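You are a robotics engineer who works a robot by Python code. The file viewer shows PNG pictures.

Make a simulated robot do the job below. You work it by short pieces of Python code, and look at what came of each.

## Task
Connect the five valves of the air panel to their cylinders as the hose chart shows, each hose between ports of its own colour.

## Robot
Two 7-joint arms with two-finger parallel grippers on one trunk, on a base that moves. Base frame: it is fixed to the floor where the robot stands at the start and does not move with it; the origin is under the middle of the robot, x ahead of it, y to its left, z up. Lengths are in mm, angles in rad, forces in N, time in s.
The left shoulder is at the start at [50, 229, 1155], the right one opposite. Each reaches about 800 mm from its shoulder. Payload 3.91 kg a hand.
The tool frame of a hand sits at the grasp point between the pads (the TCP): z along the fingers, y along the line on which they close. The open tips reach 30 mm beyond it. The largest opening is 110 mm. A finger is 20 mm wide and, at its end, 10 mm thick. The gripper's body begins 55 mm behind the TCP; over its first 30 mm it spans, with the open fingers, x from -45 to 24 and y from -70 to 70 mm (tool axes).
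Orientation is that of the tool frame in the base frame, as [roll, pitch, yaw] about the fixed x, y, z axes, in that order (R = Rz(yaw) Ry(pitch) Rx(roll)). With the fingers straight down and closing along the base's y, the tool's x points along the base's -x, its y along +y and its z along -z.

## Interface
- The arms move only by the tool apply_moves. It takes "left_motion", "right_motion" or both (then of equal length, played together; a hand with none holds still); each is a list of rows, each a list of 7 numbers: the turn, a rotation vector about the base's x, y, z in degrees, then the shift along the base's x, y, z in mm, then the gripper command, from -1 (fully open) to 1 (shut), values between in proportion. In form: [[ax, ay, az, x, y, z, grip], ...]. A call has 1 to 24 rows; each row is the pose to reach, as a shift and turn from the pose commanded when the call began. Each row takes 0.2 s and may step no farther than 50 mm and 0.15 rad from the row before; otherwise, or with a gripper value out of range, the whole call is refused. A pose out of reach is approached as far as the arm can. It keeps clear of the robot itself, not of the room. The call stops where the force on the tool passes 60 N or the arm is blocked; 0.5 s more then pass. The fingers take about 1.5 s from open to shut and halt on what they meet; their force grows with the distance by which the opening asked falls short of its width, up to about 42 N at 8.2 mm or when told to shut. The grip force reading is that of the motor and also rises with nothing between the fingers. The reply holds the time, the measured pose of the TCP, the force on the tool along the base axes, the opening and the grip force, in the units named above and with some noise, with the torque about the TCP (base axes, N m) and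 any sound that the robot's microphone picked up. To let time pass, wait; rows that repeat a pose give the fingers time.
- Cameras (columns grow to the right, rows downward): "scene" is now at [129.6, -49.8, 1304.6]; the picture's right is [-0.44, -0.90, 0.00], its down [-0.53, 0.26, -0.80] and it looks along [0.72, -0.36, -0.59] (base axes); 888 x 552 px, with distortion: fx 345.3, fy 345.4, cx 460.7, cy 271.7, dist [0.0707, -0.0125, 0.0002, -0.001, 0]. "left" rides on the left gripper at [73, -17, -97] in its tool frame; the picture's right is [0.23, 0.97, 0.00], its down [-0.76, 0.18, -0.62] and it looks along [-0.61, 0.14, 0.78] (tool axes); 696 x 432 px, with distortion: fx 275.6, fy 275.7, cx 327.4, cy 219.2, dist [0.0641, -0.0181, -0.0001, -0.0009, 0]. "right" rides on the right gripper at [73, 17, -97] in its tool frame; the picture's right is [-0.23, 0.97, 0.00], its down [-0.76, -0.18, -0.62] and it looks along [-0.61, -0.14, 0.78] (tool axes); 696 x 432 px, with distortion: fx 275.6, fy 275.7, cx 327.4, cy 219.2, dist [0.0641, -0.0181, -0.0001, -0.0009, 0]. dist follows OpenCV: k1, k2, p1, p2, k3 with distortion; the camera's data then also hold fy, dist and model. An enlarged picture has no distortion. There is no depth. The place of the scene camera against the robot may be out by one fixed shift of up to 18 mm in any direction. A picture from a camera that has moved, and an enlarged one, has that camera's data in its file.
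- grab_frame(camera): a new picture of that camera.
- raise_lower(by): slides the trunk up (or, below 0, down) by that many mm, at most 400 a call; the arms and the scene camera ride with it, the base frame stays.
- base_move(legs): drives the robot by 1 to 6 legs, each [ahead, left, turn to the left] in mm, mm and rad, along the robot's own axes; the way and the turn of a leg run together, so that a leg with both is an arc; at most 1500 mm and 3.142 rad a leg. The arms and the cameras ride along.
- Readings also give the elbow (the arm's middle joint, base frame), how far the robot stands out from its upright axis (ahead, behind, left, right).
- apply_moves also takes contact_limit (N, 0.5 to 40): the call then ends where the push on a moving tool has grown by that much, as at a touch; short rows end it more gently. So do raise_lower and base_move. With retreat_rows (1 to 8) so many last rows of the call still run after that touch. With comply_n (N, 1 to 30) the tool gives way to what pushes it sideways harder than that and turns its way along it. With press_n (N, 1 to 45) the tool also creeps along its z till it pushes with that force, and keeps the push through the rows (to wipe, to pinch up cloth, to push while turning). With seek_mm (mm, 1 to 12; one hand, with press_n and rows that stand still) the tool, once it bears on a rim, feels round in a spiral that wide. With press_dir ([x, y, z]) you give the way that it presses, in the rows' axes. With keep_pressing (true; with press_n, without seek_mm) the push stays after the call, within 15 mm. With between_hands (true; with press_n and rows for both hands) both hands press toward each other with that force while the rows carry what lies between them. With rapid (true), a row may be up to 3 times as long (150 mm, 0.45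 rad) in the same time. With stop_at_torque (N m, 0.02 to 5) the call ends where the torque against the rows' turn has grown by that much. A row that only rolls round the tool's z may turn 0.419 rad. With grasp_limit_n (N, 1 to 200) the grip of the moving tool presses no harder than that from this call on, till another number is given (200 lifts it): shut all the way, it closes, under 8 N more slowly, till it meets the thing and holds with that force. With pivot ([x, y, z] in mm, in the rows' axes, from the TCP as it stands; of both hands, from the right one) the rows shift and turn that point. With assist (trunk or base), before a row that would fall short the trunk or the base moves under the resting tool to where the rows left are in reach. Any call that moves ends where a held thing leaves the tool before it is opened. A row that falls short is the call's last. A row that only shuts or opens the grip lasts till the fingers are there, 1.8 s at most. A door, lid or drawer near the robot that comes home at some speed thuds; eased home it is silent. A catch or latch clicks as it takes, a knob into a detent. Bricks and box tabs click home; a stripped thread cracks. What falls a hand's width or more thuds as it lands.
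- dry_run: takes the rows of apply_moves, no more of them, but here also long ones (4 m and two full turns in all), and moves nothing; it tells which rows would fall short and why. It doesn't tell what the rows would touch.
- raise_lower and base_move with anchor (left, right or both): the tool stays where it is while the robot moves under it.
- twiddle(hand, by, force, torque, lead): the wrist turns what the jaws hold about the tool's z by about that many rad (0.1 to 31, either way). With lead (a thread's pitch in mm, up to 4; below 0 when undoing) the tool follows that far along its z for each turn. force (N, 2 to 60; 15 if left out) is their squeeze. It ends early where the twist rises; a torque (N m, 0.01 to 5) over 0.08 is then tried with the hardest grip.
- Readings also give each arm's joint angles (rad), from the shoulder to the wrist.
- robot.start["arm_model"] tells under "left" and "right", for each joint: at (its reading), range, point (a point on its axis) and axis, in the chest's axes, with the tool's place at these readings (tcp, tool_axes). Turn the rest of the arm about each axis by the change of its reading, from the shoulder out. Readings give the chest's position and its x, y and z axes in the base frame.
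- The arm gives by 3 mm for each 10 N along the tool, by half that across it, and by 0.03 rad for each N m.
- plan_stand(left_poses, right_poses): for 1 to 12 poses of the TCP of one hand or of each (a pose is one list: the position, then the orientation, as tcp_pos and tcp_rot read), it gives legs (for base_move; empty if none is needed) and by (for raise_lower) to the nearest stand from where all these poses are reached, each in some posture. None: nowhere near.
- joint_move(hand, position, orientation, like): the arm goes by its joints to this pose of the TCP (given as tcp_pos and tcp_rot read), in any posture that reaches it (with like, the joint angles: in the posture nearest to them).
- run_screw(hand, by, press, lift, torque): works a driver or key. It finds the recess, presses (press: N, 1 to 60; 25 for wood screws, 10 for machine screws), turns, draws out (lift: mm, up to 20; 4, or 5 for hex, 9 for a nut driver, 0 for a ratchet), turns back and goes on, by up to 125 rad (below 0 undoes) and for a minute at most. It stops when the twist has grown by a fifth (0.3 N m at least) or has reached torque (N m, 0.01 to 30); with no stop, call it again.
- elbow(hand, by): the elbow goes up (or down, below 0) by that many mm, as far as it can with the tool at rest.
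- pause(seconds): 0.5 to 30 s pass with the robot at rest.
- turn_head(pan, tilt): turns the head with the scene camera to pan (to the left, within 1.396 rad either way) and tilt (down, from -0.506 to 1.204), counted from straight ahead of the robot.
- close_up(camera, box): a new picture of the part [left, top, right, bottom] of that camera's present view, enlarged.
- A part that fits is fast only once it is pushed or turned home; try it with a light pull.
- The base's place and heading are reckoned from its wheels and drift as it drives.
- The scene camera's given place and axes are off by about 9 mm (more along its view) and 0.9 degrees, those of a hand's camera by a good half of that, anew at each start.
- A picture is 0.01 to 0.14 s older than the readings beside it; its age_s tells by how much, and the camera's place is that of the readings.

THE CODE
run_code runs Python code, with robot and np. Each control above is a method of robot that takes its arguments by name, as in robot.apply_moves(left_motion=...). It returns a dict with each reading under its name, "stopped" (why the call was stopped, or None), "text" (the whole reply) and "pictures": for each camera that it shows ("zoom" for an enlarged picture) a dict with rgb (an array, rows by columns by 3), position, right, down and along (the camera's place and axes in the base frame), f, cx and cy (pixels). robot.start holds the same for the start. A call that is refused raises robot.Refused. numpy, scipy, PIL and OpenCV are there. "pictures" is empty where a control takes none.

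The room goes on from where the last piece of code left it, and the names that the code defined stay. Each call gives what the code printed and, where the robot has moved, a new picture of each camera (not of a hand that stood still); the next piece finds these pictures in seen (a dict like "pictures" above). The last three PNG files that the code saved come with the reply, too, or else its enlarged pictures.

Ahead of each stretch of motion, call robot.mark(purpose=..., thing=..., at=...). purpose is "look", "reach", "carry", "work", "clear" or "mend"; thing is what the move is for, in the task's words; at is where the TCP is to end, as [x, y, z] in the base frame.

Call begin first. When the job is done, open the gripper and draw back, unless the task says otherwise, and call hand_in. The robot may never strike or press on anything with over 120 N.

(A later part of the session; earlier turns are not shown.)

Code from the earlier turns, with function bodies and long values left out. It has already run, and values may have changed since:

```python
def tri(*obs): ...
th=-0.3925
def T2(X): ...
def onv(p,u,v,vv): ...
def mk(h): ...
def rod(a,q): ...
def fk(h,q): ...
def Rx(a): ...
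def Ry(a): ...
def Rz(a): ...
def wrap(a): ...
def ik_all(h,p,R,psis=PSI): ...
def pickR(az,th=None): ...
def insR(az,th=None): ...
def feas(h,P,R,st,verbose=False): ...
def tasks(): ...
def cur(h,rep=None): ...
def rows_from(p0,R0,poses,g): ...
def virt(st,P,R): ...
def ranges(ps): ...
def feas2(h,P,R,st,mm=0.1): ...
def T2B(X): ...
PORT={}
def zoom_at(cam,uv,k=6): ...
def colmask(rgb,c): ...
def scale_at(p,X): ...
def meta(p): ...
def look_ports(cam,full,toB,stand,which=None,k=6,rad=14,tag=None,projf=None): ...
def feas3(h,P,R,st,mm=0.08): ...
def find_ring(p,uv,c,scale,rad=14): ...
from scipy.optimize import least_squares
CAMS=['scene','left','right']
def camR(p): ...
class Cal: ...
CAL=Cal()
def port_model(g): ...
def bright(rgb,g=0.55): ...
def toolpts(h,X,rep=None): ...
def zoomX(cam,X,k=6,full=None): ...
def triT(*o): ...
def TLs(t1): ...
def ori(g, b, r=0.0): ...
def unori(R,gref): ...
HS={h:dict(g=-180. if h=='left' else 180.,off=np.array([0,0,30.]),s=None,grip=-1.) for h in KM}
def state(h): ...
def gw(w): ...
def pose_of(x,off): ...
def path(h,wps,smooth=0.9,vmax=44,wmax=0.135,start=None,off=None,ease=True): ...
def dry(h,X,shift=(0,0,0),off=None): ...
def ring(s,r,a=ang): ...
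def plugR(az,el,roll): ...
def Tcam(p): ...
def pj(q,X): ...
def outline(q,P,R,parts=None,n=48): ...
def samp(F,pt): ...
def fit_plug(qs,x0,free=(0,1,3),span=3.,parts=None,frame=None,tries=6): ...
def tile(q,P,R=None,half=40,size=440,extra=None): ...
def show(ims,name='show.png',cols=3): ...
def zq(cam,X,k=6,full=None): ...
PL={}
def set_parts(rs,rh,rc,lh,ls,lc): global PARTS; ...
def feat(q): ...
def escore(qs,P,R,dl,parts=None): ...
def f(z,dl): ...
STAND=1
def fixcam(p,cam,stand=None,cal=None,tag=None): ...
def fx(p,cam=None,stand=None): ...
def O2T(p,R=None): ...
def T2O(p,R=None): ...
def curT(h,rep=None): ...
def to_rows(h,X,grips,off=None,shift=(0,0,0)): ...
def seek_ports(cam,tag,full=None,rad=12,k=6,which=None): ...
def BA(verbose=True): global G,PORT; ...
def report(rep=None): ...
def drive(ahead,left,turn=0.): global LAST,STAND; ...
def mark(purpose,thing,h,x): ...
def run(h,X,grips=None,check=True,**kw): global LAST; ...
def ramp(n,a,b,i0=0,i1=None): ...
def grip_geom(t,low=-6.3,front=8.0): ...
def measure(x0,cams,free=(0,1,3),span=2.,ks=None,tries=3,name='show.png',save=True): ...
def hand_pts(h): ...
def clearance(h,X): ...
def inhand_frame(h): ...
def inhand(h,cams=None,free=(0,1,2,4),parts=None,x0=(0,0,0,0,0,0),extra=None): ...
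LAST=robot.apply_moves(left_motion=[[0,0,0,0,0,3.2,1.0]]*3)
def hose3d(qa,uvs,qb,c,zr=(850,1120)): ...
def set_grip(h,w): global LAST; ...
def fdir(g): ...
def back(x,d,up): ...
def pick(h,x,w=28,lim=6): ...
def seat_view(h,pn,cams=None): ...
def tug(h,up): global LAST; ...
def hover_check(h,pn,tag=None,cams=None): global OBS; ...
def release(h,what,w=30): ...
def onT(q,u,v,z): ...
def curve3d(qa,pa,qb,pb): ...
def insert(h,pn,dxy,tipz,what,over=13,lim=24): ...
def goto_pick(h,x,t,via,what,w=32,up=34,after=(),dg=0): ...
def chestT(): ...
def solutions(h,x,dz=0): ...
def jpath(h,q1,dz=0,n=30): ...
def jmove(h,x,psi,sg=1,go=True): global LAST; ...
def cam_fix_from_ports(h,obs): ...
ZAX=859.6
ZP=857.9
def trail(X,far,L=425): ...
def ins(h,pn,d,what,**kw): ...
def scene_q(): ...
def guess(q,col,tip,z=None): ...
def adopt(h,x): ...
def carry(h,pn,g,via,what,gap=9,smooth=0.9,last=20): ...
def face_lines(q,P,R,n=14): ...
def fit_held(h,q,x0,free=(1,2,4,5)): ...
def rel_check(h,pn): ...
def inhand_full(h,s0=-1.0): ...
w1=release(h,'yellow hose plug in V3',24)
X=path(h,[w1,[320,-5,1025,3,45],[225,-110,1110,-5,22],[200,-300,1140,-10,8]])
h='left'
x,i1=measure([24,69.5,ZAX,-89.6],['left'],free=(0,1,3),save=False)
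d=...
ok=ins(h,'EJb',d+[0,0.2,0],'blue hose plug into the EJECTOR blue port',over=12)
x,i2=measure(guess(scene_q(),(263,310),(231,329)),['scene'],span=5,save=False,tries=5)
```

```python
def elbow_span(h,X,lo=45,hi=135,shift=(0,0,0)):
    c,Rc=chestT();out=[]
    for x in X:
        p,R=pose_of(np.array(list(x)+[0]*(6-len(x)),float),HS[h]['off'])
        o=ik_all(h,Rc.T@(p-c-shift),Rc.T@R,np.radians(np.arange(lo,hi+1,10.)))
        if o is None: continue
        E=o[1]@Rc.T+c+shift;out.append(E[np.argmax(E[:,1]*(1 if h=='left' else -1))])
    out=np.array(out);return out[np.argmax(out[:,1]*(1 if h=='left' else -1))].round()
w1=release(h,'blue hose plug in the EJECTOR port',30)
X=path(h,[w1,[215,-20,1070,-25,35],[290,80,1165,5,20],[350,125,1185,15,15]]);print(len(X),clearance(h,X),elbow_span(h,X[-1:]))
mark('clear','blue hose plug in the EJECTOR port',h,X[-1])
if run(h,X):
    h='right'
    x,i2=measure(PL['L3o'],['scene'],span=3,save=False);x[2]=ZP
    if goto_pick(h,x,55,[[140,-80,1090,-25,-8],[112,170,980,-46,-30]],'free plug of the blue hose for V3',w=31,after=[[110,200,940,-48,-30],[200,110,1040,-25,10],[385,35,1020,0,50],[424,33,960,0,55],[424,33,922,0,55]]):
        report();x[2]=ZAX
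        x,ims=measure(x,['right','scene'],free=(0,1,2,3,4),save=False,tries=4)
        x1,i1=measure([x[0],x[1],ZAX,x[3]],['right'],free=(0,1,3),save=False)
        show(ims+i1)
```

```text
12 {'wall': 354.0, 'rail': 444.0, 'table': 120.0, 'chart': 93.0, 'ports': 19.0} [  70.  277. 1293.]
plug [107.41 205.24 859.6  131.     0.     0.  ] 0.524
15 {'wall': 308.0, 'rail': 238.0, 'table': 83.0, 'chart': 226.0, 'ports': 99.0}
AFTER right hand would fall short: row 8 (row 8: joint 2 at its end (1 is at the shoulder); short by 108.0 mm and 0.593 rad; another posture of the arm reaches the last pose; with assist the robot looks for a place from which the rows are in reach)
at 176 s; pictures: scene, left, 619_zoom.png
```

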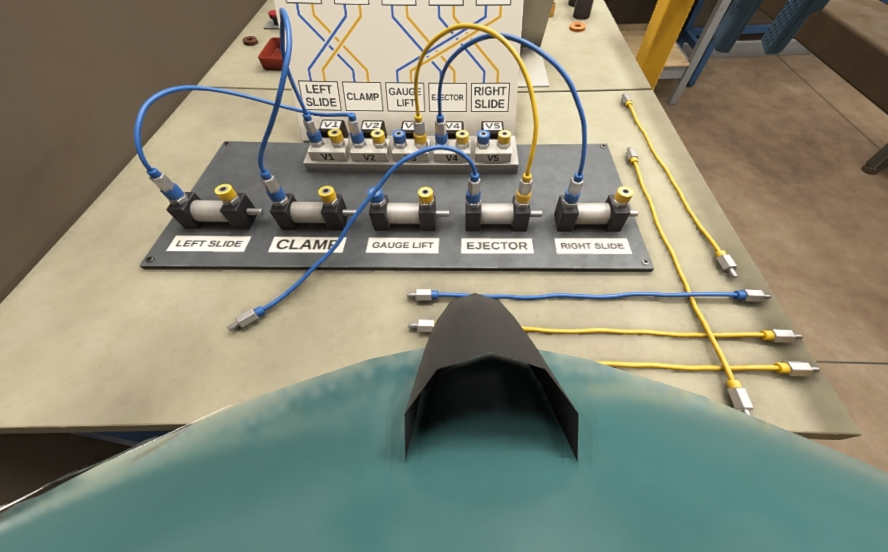

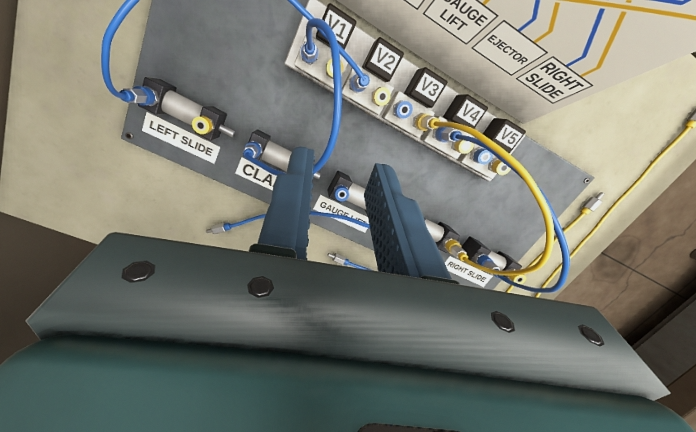

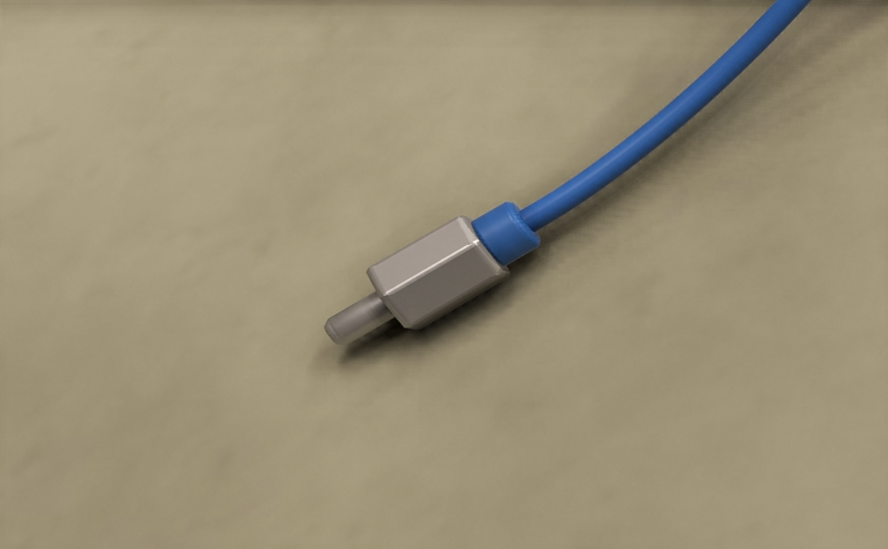

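```python
report()
def relocate(cams=CAMS):
    obs=[]
    for c in cams: obs+=seek_ports(c,'tmp',rad=14,k=6 if c=='scene' else 4)
    s0=CAL.st[STAND].copy()
    def res(z):
        CAL.st[STAND]=s0+z;r=[]
        for o in obs:
            q=Tcam(fixcam(o['p'],o['cam']));c=(PORT[o['id']]-q['position'])@camR(q)
            m=(np.array(o['uv'])-[q['cx'],q['cy']])/q['f'];r+=list((c[:2]/c[2]-m)*c[2]/0.7)
        return np.array(r+list(z/[10,10,0.01]))
    s=least_squares(res,np.zeros(3),loss='soft_l1',x_scale=[1,1,0.001]);r=res(s.x)[:-3].reshape(-1,2)*0.7
    print('stand fix',s.x[:2],np.degrees(s.x[2]),[(c,sum(o['cam']==c for o in obs),r[[o['cam']==c for o in obs]].mean(0).round(1)) for c in cams])
robot.mark(purpose='reach',thing='free plug of the blue hose for V3',at=[float(c) for c in T2O(curT('right')[0]+[0,155,0])])
drive(0,155);relocate();report()
x,i2=measure(PL['L3o'],['scene'],span=3)
```

```text
t 175.7 stopped: None
EXTRA {"left joints allow a turn about the tool's z of": [3.84, -2.094]}
left x [ 351.6  125.9 1189.9   14.8   15.6    0.2] w 30.0 gf 0.1 F [-0.6  0.2  0.2] q [ 2.09  0.48 -1.67  1.16 -1.43  1.72  0.9 ] E [  66.  274. 1299.]
right x [ 201.7 -301.  1141.1  -10.1    7.8   -0.1] w 23.8 gf 0.1 F [-0.3 -0.6 -0.6] q [ 2.25  0.86 -1.79  1.85 -1.19  1.69  1.15] E [  -4. -534. 1296.]
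chest [-226.5  -85.  1162.1]
stand fix [-2.17 -0.67] 0.05354320026701875 [('scene', 11, array([-0.1, -0.3])), ('left', 5, array([ 0.2, -0.5])), ('right', 4, array([1. , 0.9]))]
t 177.8 stopped: None
left x [ 347.8  280.2 1189.1   15.1   16.     0.3] w 30.0 gf 0.1 F [-0.3 -0.4  0. ] q [ 2.09  0.49 -1.67  1.16 -1.43  1.72  0.9 ] E [  64.  431. 1301.]
right x [ 200.6 -146.7 1140.2   -9.9    7.8   -0.1] w 23.8 gf 0.1 F [ 0.2 -0.4  0.2] q [ 2.25  0.86 -1.79  1.85 -1.19  1.69  1.15] E [  -0. -379. 1295.]
chest [-229.7   69.7 1162.3]
plug [106.66 204.41 859.6  130.43   0.     0.  ] 0.589
at 178 s; pictures: scene, right, left, show.png
```

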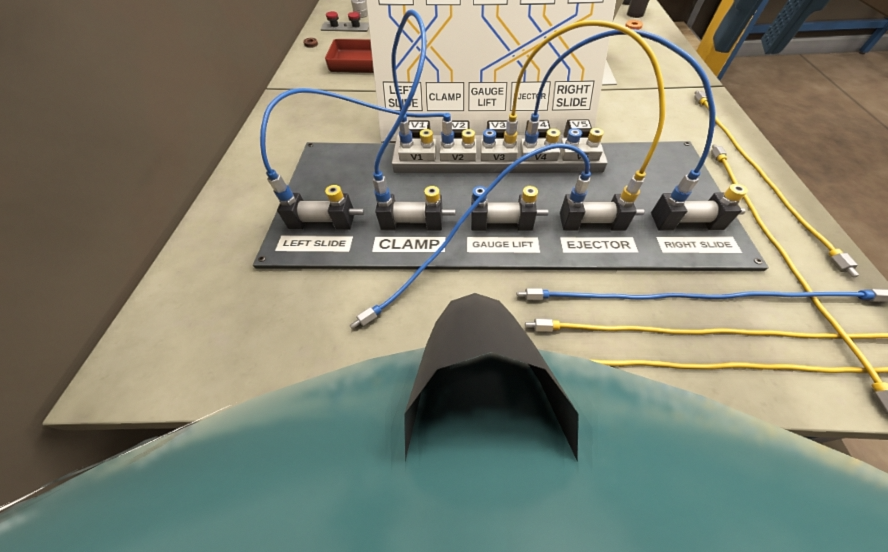

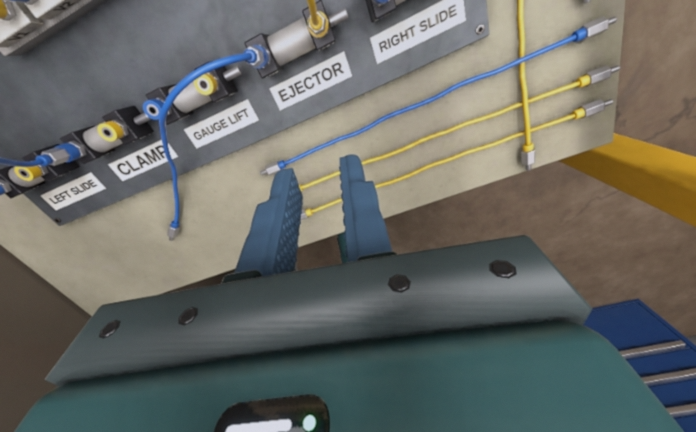

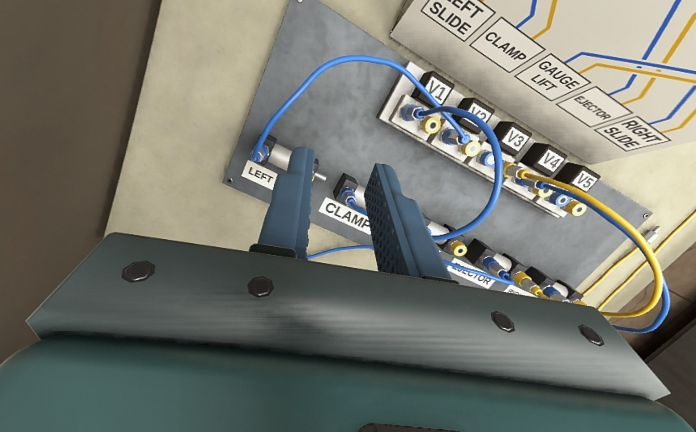

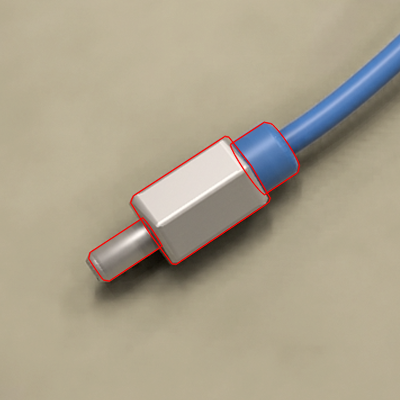

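```python
h='right';x[2]=ZP
if goto_pick(h,x,55,[[135,40,1080,-30,-12],[112,180,975,-47,-31]],'free plug of the blue hose for V3',w=31,after=[[110,200,940,-48,-30],[200,120,1040,-25,10],[385,35,1020,0,50],[424,33,960,0,55],[424,33,922,0,55]]):
    report();x[2]=ZAX
    x,ims=measure(x,['right','scene'],free=(0,1,2,3,4),save=False,tries=4)
    x1,i1=measure([x[0],x[1],ZAX,x[3]],['right'],free=(0,1,3),save=False)
    show(ims+i1)
```

```text
12 {'wall': 310.0, 'rail': 371.0, 'table': 83.0, 'chart': 227.0, 'ports': 99.0}
t 180.7 stopped: None
EXTRA {"right joints allow a turn about the tool's z of": [1.745, -5.061]}
left x [ 348.3  280.8 1189.5   15.1   16.     0.3] w 30.0 gf 0.0 F [ 0.   0.  -0.6] q [ 2.09  0.49 -1.67  1.16 -1.43  1.72  0.9 ] E [  64.  431. 1301.]
right x [108.4 202.5 891.4 -49.5 -34.9   0.1] w 31.8 gf 0.1 F [-0.2  0.5 -0.2] q [ 1.61  0.12 -1.91  1.56 -0.95  0.89  2.01] E [ 134. -174. 1168.]
chest [-230.3   70.3 1162.5]
plug [108.86 206.33 856.86 132.08  -4.67   0.  ] 0.307
plug [110.55 205.15 859.6  130.49   0.     0.  ] 0.459
at 181 s; pictures: scene, right, show.png
```

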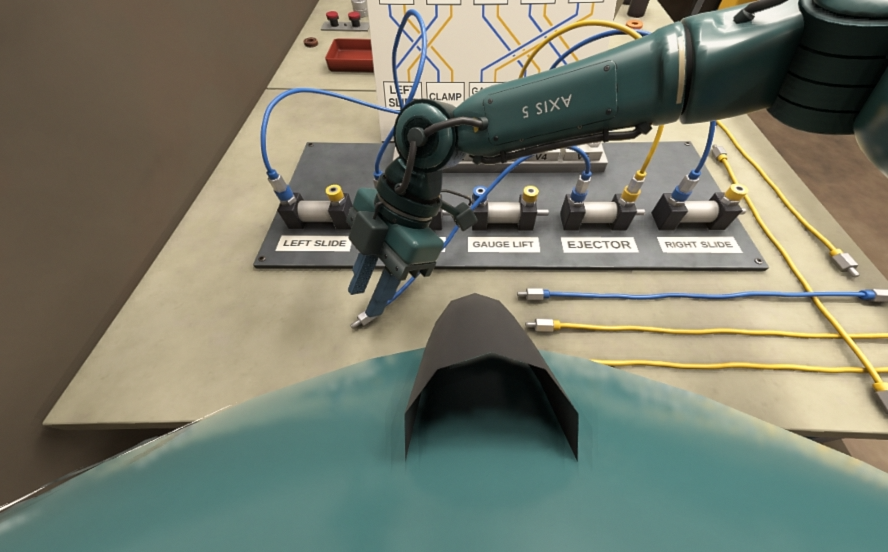

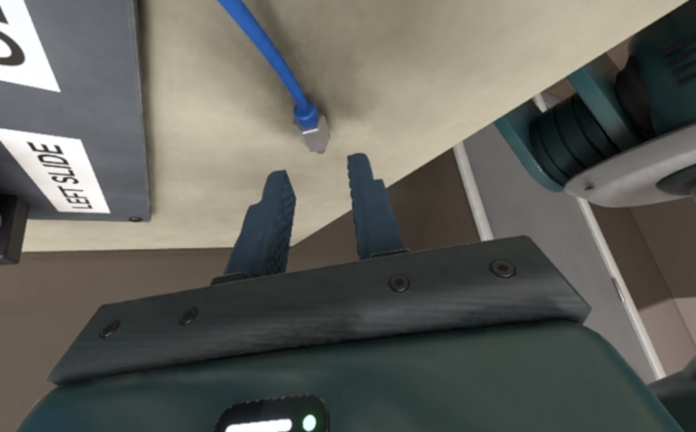

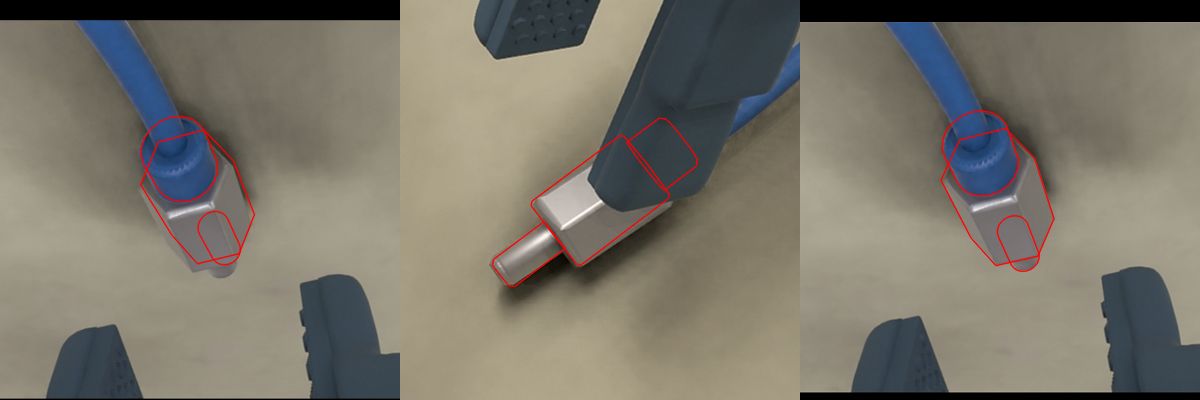

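```python
if pick(h,[108.8,205.0,858.3,130.5],30):
    xi,a=inhand_full(h);adopt(h,xi*[1,0.5,0.7,0,abs(xi[4])>2.5,1])
    d=carry(h,'V3b',0,[[110,200,940,-48,-30],[200,120,1040,-25,10],[385,35,1020,0,50]],'blue hose plug to the blue port of V3')
```

```text
at pick [ 1.  -0.5  0.1 -0.1  0.1  0.2] None
width 16.9
in hand [-1.  -0.9  3.7  0.  -1.1 -0. ] 0.653
17 {'wall': 304.0, 'rail': 505.0, 'table': 71.0, 'chart': 67.0, 'ports': 26.0}
t 187.0 stopped: None
EXTRA {"right joints allow a turn about the tool's z of": [1.745, -5.061]}
left x [ 348.2  281.  1189.5   15.1   16.     0.3] w 30.0 gf 0.0 F [-0.  -0.2 -0.6] q [ 2.09  0.49 -1.67  1.16 -1.43  1.72  0.9 ] E [  64.  431. 1301.]
right x [422.9  33.5 960.1  -0.1  54.8  -0.3] w 16.9 gf 42.2 F [0.  0.7 0.4] q [ 1.88  0.17 -2.25  1.52 -2.36  0.92  1.87] E [ 123. -191. 1242.]
chest [-231.5   70.3 1161.5]
in hand [ 0.  -0.  -0.9  0.   0.2  0.9] 0.738
axis [-0.01 -0.01 -1.  ] ports seen 4 cam shift [ 0.08 -1.33  0.2 ] err 0.01 
port-tip [  0.18   0.79 -10.24]
at 187 s; pictures: scene, right, show.png
```

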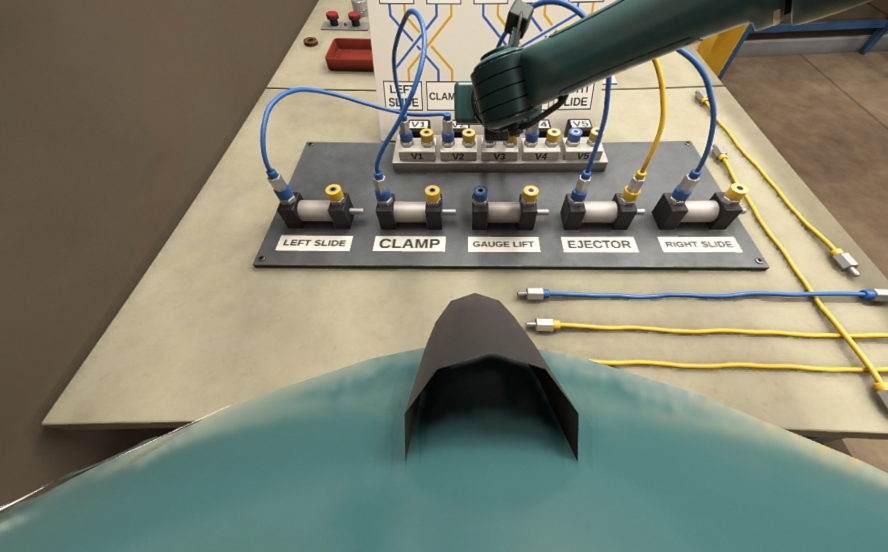

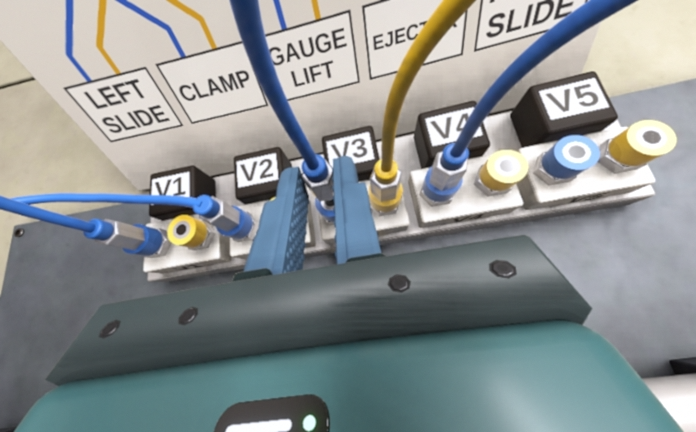

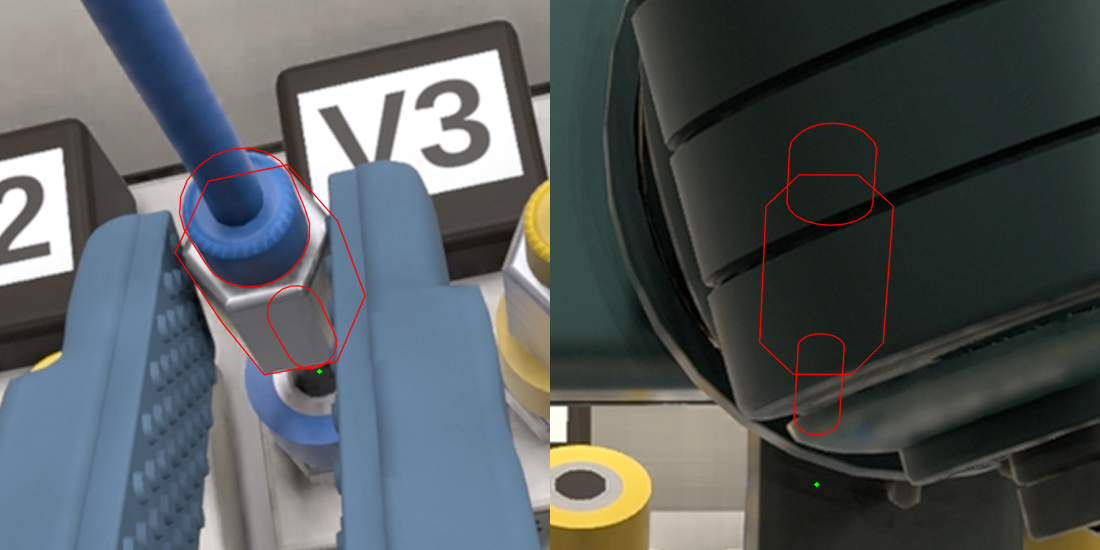

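```python
ok=ins(h,'V3b',d,'blue hose plug into the blue port of V3',over=12);print(ok)
if ok:
    ims=seat_view(h,'V3b',['right'])
    x,i2=measure(list(PL['SY2n'][:2])+[ZAX,PL['SY2n'][3]],['scene'],span=3,save=False);PL['SY2n']=x.copy()
    w1=release(h,'blue hose plug in V3',24);x[2]=ZP
    if goto_pick(h,x,60,[w1,[300,25,1040,0,45],[170,-60,1090,0,15],[110,-330,1030,2,-10],[165,-445,965,3,-25]],'outer yellow side hose for V4 and RIGHT SLIDE, near plug',w=30,after=[[170,-452,930,3,-22],[40,-440,1020,3,0],[200,-345,1010,12,45],[280,-312,960,15,60],[280,-312,922,15,60]]):
        report();x[2]=ZAX
        x,i3=measure(x,['right'],free=(0,1,3),save=False)
        x2,i4=measure(x,['scene'],free=(0,1,3),save=False)
        show([ims[0][25:425,25:425]]+i3+i4)
```

```text
depth 9.2 moved [  2.6  -0.5 -19.5  -0.2   2.2   0.1] F [-2.9, -0.3, 23.0] heard None stopped None
False
at 189 s; pictures: scene, right
```

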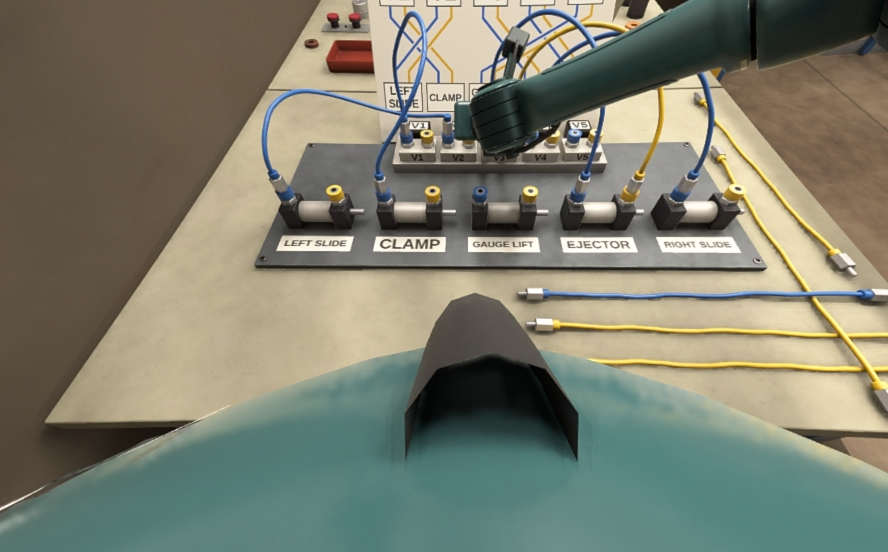

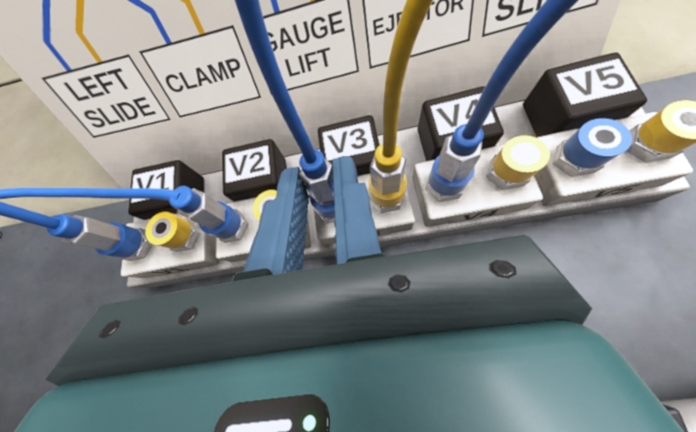

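```python
print(LAST['text'][:700]);report()
c=PORT['V3b']+[0,0,11.2]
qa=zq('right',c,3.5);qb=zq('left',c,6);qc=zq('scene',c,6)
x,P,R=fit_held(h,qa,[0,0,0,0,0,0],free=(0,1,2,4,5));print(P-c,R[:,0])
show([tile(qa,c,None,size=650,half=30),tile(qb,c,None,size=650,half=45),tile(qa,c,plugR(0,-90,0),size=650,half=30),tile(qb,c,plugR(0,-90,0),size=650,half=45)],cols=2)
```

```text
clock: 189.3
left_tcp_pos: [866.4, -173.0, 1216.5]
left_tcp_rot: [-3.137, -0.28, -0.131]
left_wrist_force: [0.8, -0.2, -0.3]
left_torque: [0.0, 0.02, 0.0]
left_gripper_width: 30.0
left_grasp_force: 0.2
left_joint angles: [2.086, 0.489, -1.67, 1.164, -1.433, 1.716, 0.904]
left_elbow: [668.5, 74.4, 1300.0]
right_tcp_pos: [831.5, -422.7, 956.3]
right_tcp_rot: [3.135, -0.994, -0.392]
right_wrist_force: [-2.9, -0.3, 23.0]
right_torque: [-0.28, -0.47, -0.07]
right_gripper_width: 16.9
right_grasp_force: 42.1
right_joint angles: [1.785, 0.175, -2.224, 1.487, -2.478, 0.962, 1.909]
right_elbow: [488.5, -524.8, 1217.9]
right joints allow a turn about the tool's z of: [1.745, -5.061]
trunk travel left (
t 189.3 stopped: None
EXTRA {"right joints allow a turn about the tool's z of": [1.745, -5.061]}
left x [ 345.9  279.9 1190.5   15.1   16.     0.3] w 30.0 gf 0.2 F [ 0.8  0.1 -0.3] q [ 2.09  0.49 -1.67  1.16 -1.43  1.72  0.9 ] E [  63.  430. 1300.]
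right x [425.6  33.  940.6  -0.3  57.   -0.2] w 16.9 gf 42.1 F [-2.6 -1.4 23. ] q [ 1.78  0.17 -2.22  1.49 -2.48  0.96  1.91] E [ 126. -193. 1218.]
chest [-233.    71.6 1162.4]
in hand [-1.6 -2.3 -1.1  0.   7.8 -3.6] 0.811
[2.66 2.59 4.58] [-0.1  -0.   -0.99]
at 189 s; pictures: show.png
```

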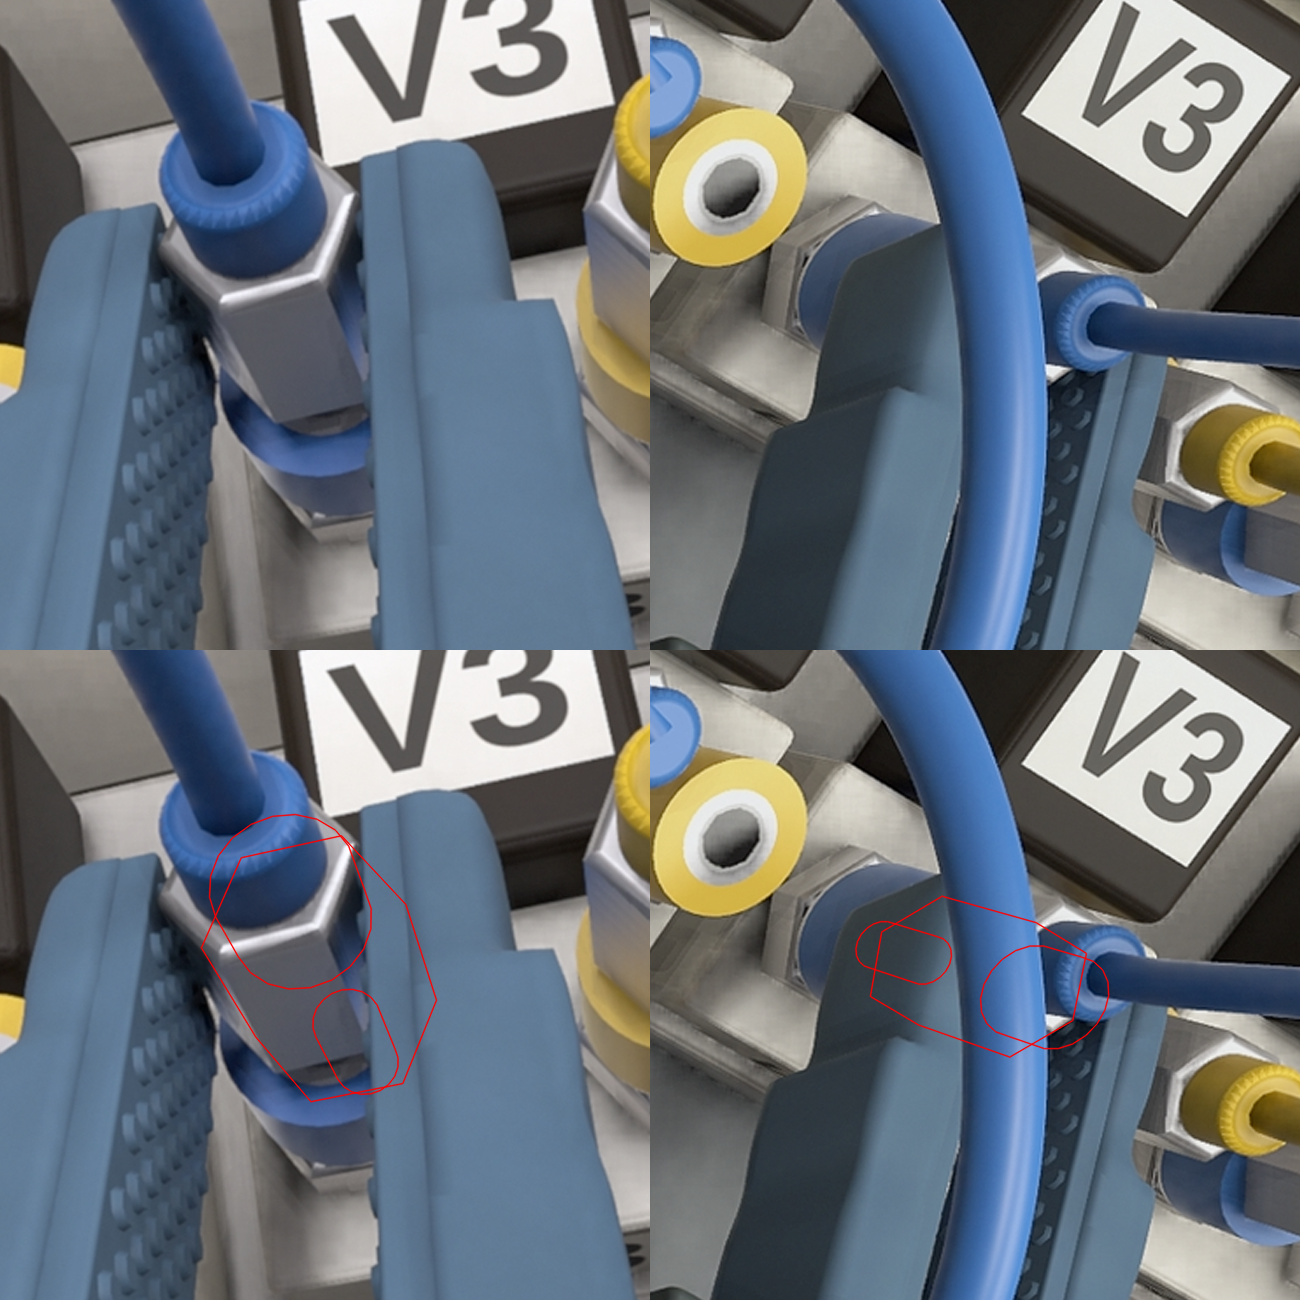

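```python
x0=state(h)
def rowT(d,g=1.0):
    v=T2O(np.array(d,float))-T2O(np.zeros(3));return [0,0,0]+[float(c) for c in v]+[g]
mark('mend','blue hose plug into the blue port of V3',h,x0+[-3,0,-4,0,0,0])
LAST=robot.apply_moves(right_motion=[rowT([-1.8,-0.4,1]),rowT([-3.6,-0.8,0.5]),rowT([-4,-0.8,-1]),rowT([-4,-0.8,-2.5])],contact_limit=12)
print((state(h)-x0).round(1),LAST['right_wrist_force'],LAST.get('heard'),LAST['stopped'])
qa=zq('right',c,3.5);qb=zq('left',c,6)
x,P,R=fit_held(h,qa,x,free=(0,1,2,4,5));print(P-c,R[:,0])
show([tile(qa,c,plugR(0,-90,0),size=550,half=30),tile(qb,c,plugR(0,-90,0),size=550,half=45)],cols=2)
```

```text
[-1.3  1.5 -6.2 -0.1 -0.2  0.1] [1.5, -2.3, 19.1] snap None
in hand [-3.2  1.1  0.7  0.   4.2 -4.2] 0.865
[-0.58  0.66 -0.02] [-0.04 -0.   -1.  ]
at 190 s; pictures: scene, right, show.png
```

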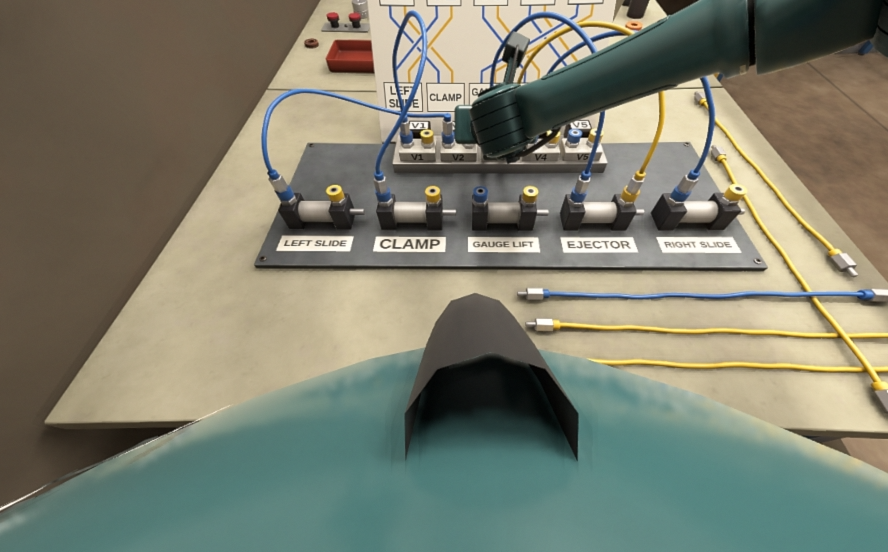

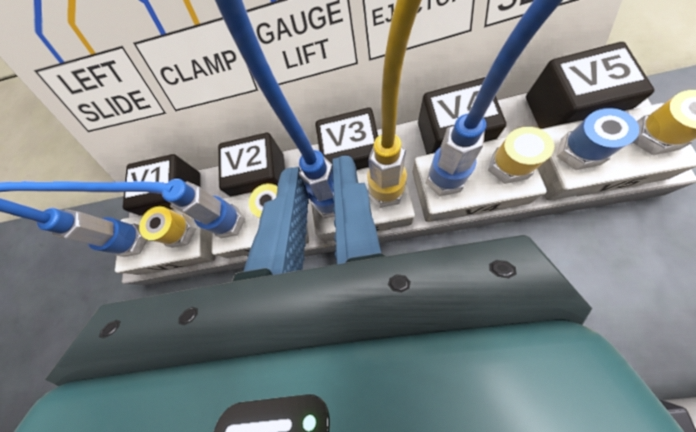

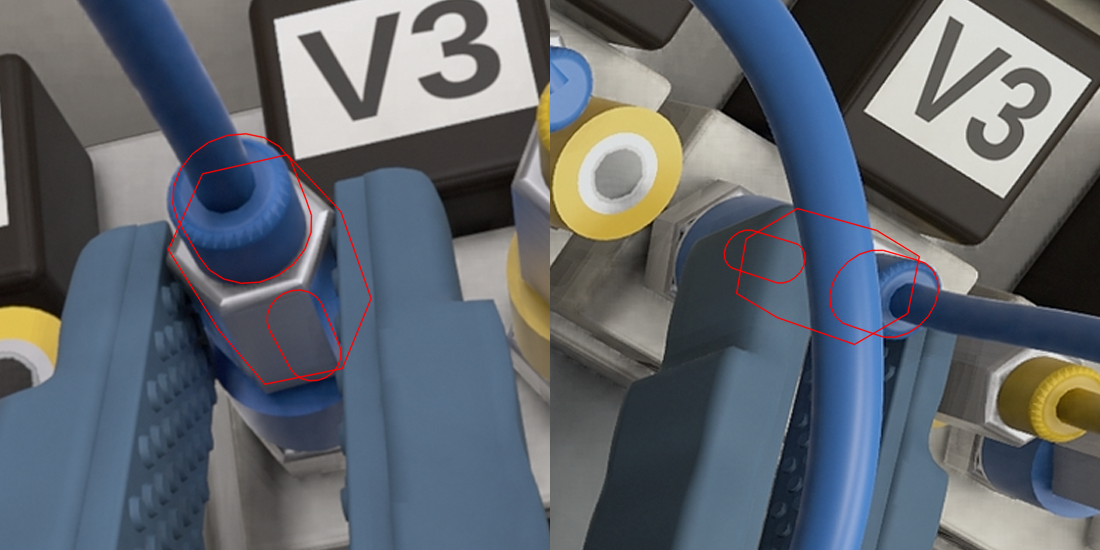

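```python
def insert(h,pn,dxy,tipz,what,over=12,lim=26):
    port=PORT[pn];x=state(h);gap=tipz-port[2]
    a=x.copy();a[:2]+=dxy;a[2]-=max(gap-2.5,0);b=a.copy();b[2]=x[2]-gap-12.6-over
    X=np.array([a]+[a+(b-a)*(i+1)/8 for i in range(8)])
    X[:,:3]-=np.outer([0,0,0.2,0.6,1.0,1.4,1.8,2.1,2.3],fdir(x[3]))
    mark('work',what,h,b+[0,0,over,0,0,0])
    run(h,X,check=False,contact_limit=lim)
    s=state(h);depth=x[2]-s[2]-gap;F=LAST[h+'_wrist_force']
    print('depth',round(depth,1),'moved',(s-x).round(1),'F',(Rz(-th)@F).round(1),'heard',LAST.get('heard'),'stopped',LAST['stopped'],[k for k in LAST if 'reach' in k])
    if 'snap' not in str(LAST.get('heard')) or LAST['stopped']: return False
    return tug(h,(s[2]-b[2])+3.5)
ok=tug(h,14.5)
if ok:
    x,i2=measure(list(PL['SY2n'][:2])+[ZAX,PL['SY2n'][3]],['scene'],span=3,save=False);PL['SY2n']=x.copy()
    w1=release(h,'blue hose plug in V3',24);x[2]=ZP
    if goto_pick(h,x,60,[w1,[300,25,1040,0,45],[170,-60,1090,0,15],[110,-330,1030,2,-10],[165,-445,965,3,-25]],'outer yellow side hose for V4 and RIGHT SLIDE, near plug',w=30,after=[[170,-452,930,3,-22],[40,-440,1020,3,0],[200,-345,1010,12,45],[280,-312,960,15,60],[280,-312,922,15,60]]):
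        report();x[2]=ZAX
        x,i3=measure(x,['right'],free=(0,1,3),save=False)
        x2,i4=measure(x,['scene'],free=(0,1,3),save=False)
        show(i3+i4+[tile(zq('scene',PORT['V3y']+[0,0,11]),PORT['V3y']+[0,0,11],None,size=400,half=60)])
```

```text
tug force [6.05, -0.95, -3.07] [6.0, -2.1, -3.5] rise 1.0 None
plug [ 201.24 -456.75  859.6   183.48    0.      0.  ] 0.455
21 {'wall': 442.0, 'rail': 23.0, 'table': 94.0, 'chart': 83.0, 'ports': 14.0}
t 197.6 stopped: None
EXTRA {"right joints allow a turn about the tool's z of": [3.142, -2.793]}
left x [ 347.1  281.4 1189.6   15.1   16.     0.3] w 30.0 gf 0.1 F [ 0.3 -0.4  0.1] q [ 2.08  0.49 -1.67  1.17 -1.44  1.71  0.91] E [  66.  430. 1301.]
right x [ 201.5 -458.5  893.6    3.4  -30.1   -0. ] w 29.8 gf 0.1 F [-0.3  0.3  0.2] q [ 1.67  0.89 -2.2   0.8  -1.24  1.75 -0.22] E [  33. -386. 1175.]
chest [-230.2   70.7 1163.5]
plug [ 205.08 -456.16  859.6   183.44    0.      0.  ] 0.459
plug [ 206.04 -456.28  859.6   184.33    0.      0.  ] 0.326
at 198 s; pictures: scene, right, show.png
```

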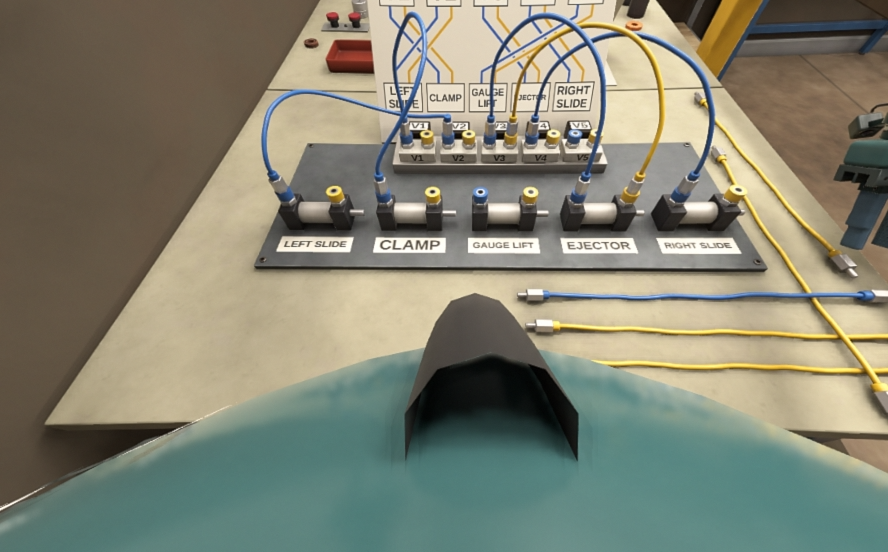

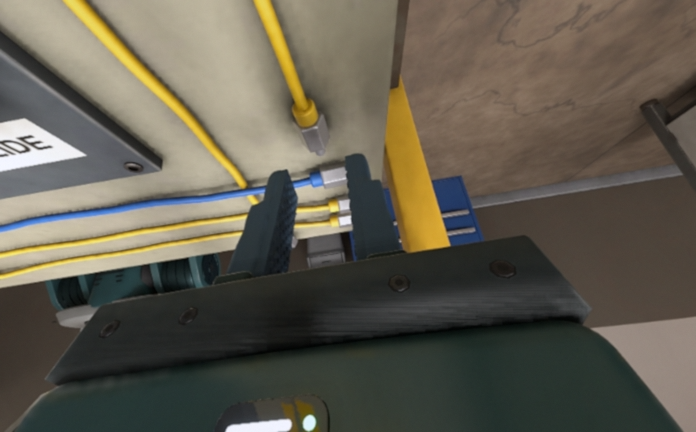

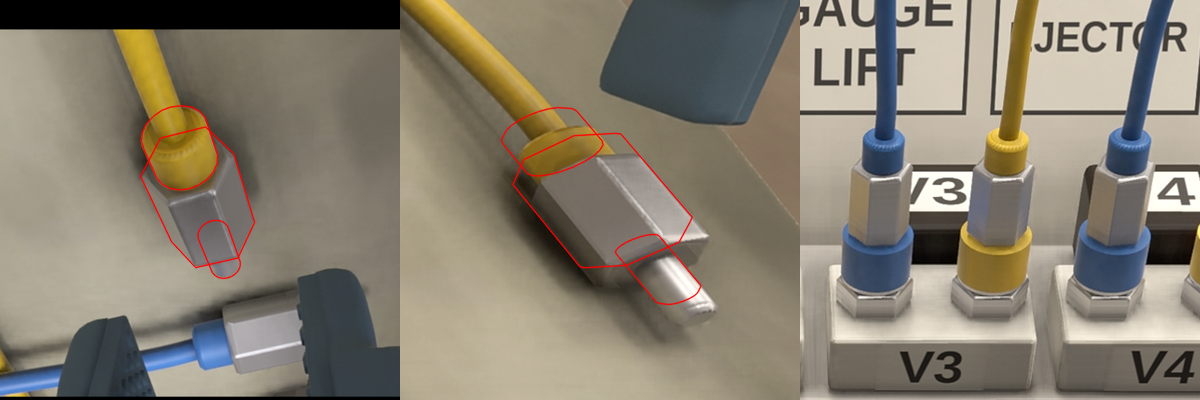

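```python
ZAX=858.3;ZP=857.5
if pick(h,[202.8,-456.5,ZP,183.4],28):
    xi,a=inhand_full(h);adopt(h,xi*[1,0.5,0.6,0,abs(xi[4])>2.5,1])
    d=carry(h,'RSy',15,[[170,-452,930,3,-22],[25,-440,1020,3,-2],[200,-345,1010,12,45]],'yellow hose plug to the RIGHT SLIDE yellow port',smooth=0.7)
```

```text
at pick [ 2.3 -0.  -0.8 -0.1 -0.1  0.1] None
width 16.7
in hand [ -1.   -1.1   2.9   0.  -11.4 -10.7] 0.562
16 {'wall': 802.0, 'rail': 21.0, 'table': 79.0, 'chart': 144.0, 'ports': 27.0}
t 203.9 stopped: None
EXTRA {"right joints allow a turn about the tool's z of": [2.618, -3.316]}
left x [ 347.1  281.4 1189.7   15.1   16.     0.3] w 30.0 gf 0.1 F [-0.3 -0.4 -0.1] q [ 2.08  0.49 -1.67  1.17 -1.44  1.71  0.91] E [  64.  431. 1303.]
right x [ 278.  -311.   958.7   14.6   48.5   -0.1] w 16.7 gf 42.1 F [-0.6  0.6  0.4] q [ 2.02  1.56 -2.23  2.01 -1.96  0.56  0.4 ] E [-149. -468. 1164.]
chest [-230.2   70.1 1164.6]
in hand [ 0.   0.1  0.5  0.  14.  -0.6] 0.753
axis [-0.23 -0.06 -0.97] ports seen 3 cam shift [-0.66 -0.48 -0.88] err 0.01 
port-tip [ 8.03  1.38 -8.38]
at 204 s; pictures: scene, right, show.png
```

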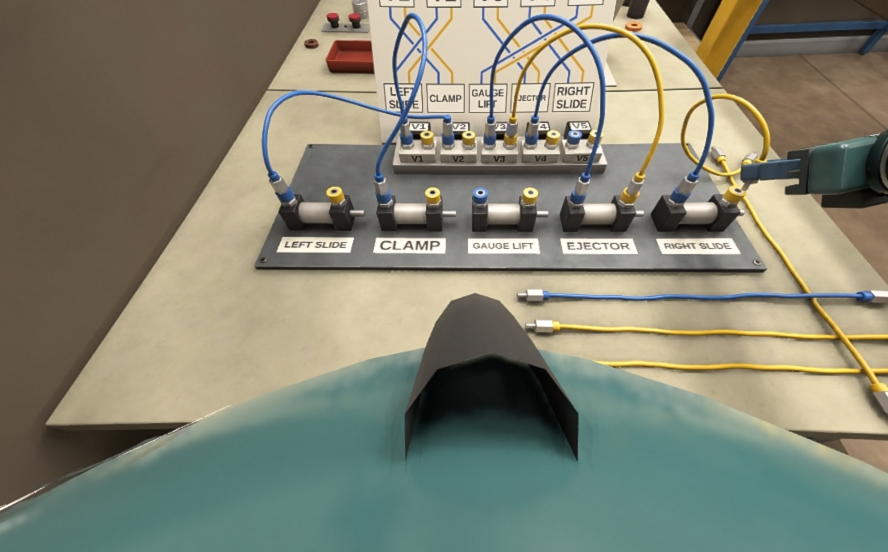

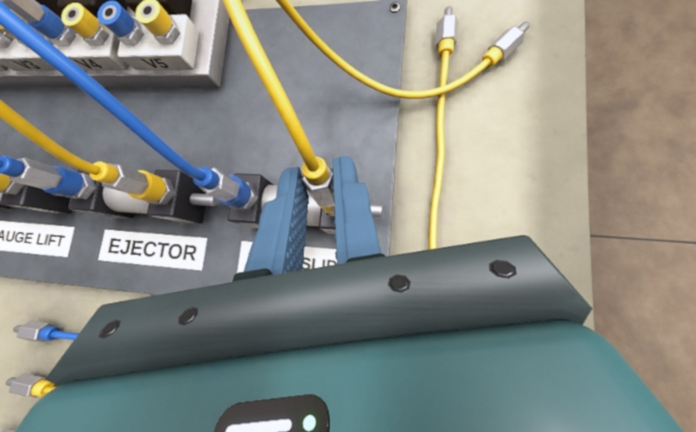

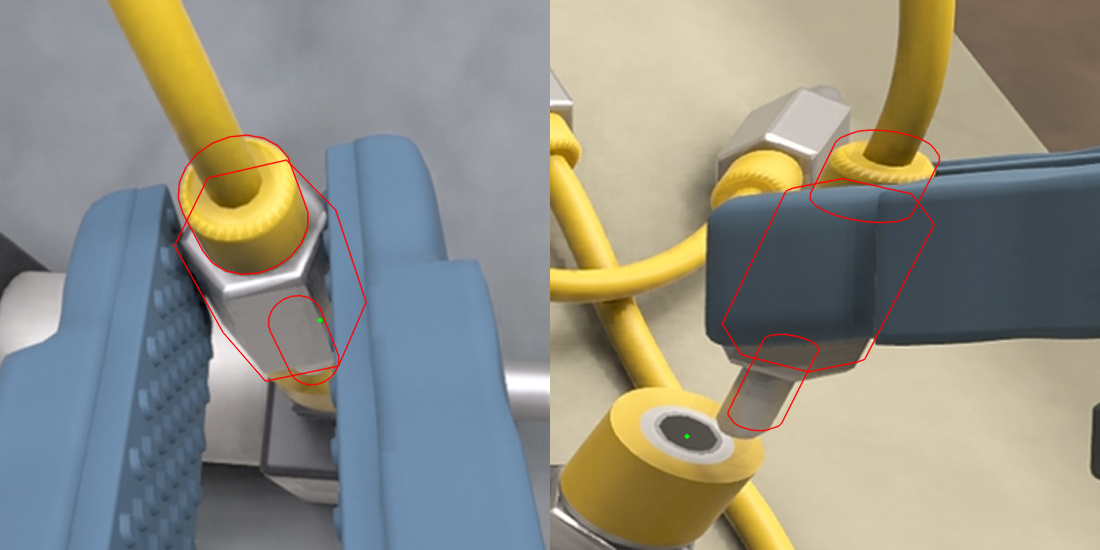

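```python
qh=zq(h,inhand_frame(h)[0],3)
x,P,R=fit_held(h,qh,[2.0,0,0,0,13,0])
adopt(h,x);print(HS[h]['th'])
port=PORT['RSy'];hov=np.array([port[0],port[1],port[2]+23.6+7,15,HS[h]['th'],0])
X=path(h,[hov]);print(state(h),len(X),dry(h,list(X)+[hov-[0,0,36,0,0,0]]))
mark('mend','yellow hose plug upright over the RIGHT SLIDE yellow port',h,hov)
run(h,X)
def recheck(h,pn):
    d,x,ims=rel_check(h,pn)
    fr=inhand_frame(h);P=fr[0]+fr[1]@x[:3];R=fr[1]@plugR(*x[3:])
    ims.append(tile(zq('scene',P),P,R,size=550,half=40,extra=np.array([PORT[pn]])));show(ims);return d
d=recheck(h,'RSy')
```

```text
in hand [ 2.  -0.2 -0.1  0.  14.6 -0.6] 0.75
63.18326461624085
[ 278.03 -310.81  956.67   14.59   48.53   -0.1 ] 4 every row is in reach
in hand [ 0.   0.7  1.   0.  -0.1 -0.6] 0.717
axis [ 0.01 -0.   -1.  ] ports seen 3 cam shift [-0.49 -0.55 -0.76] err 0.01 
port-tip [ 0.08 -0.12 -7.07]
at 205 s; pictures: scene, right, show.png
```

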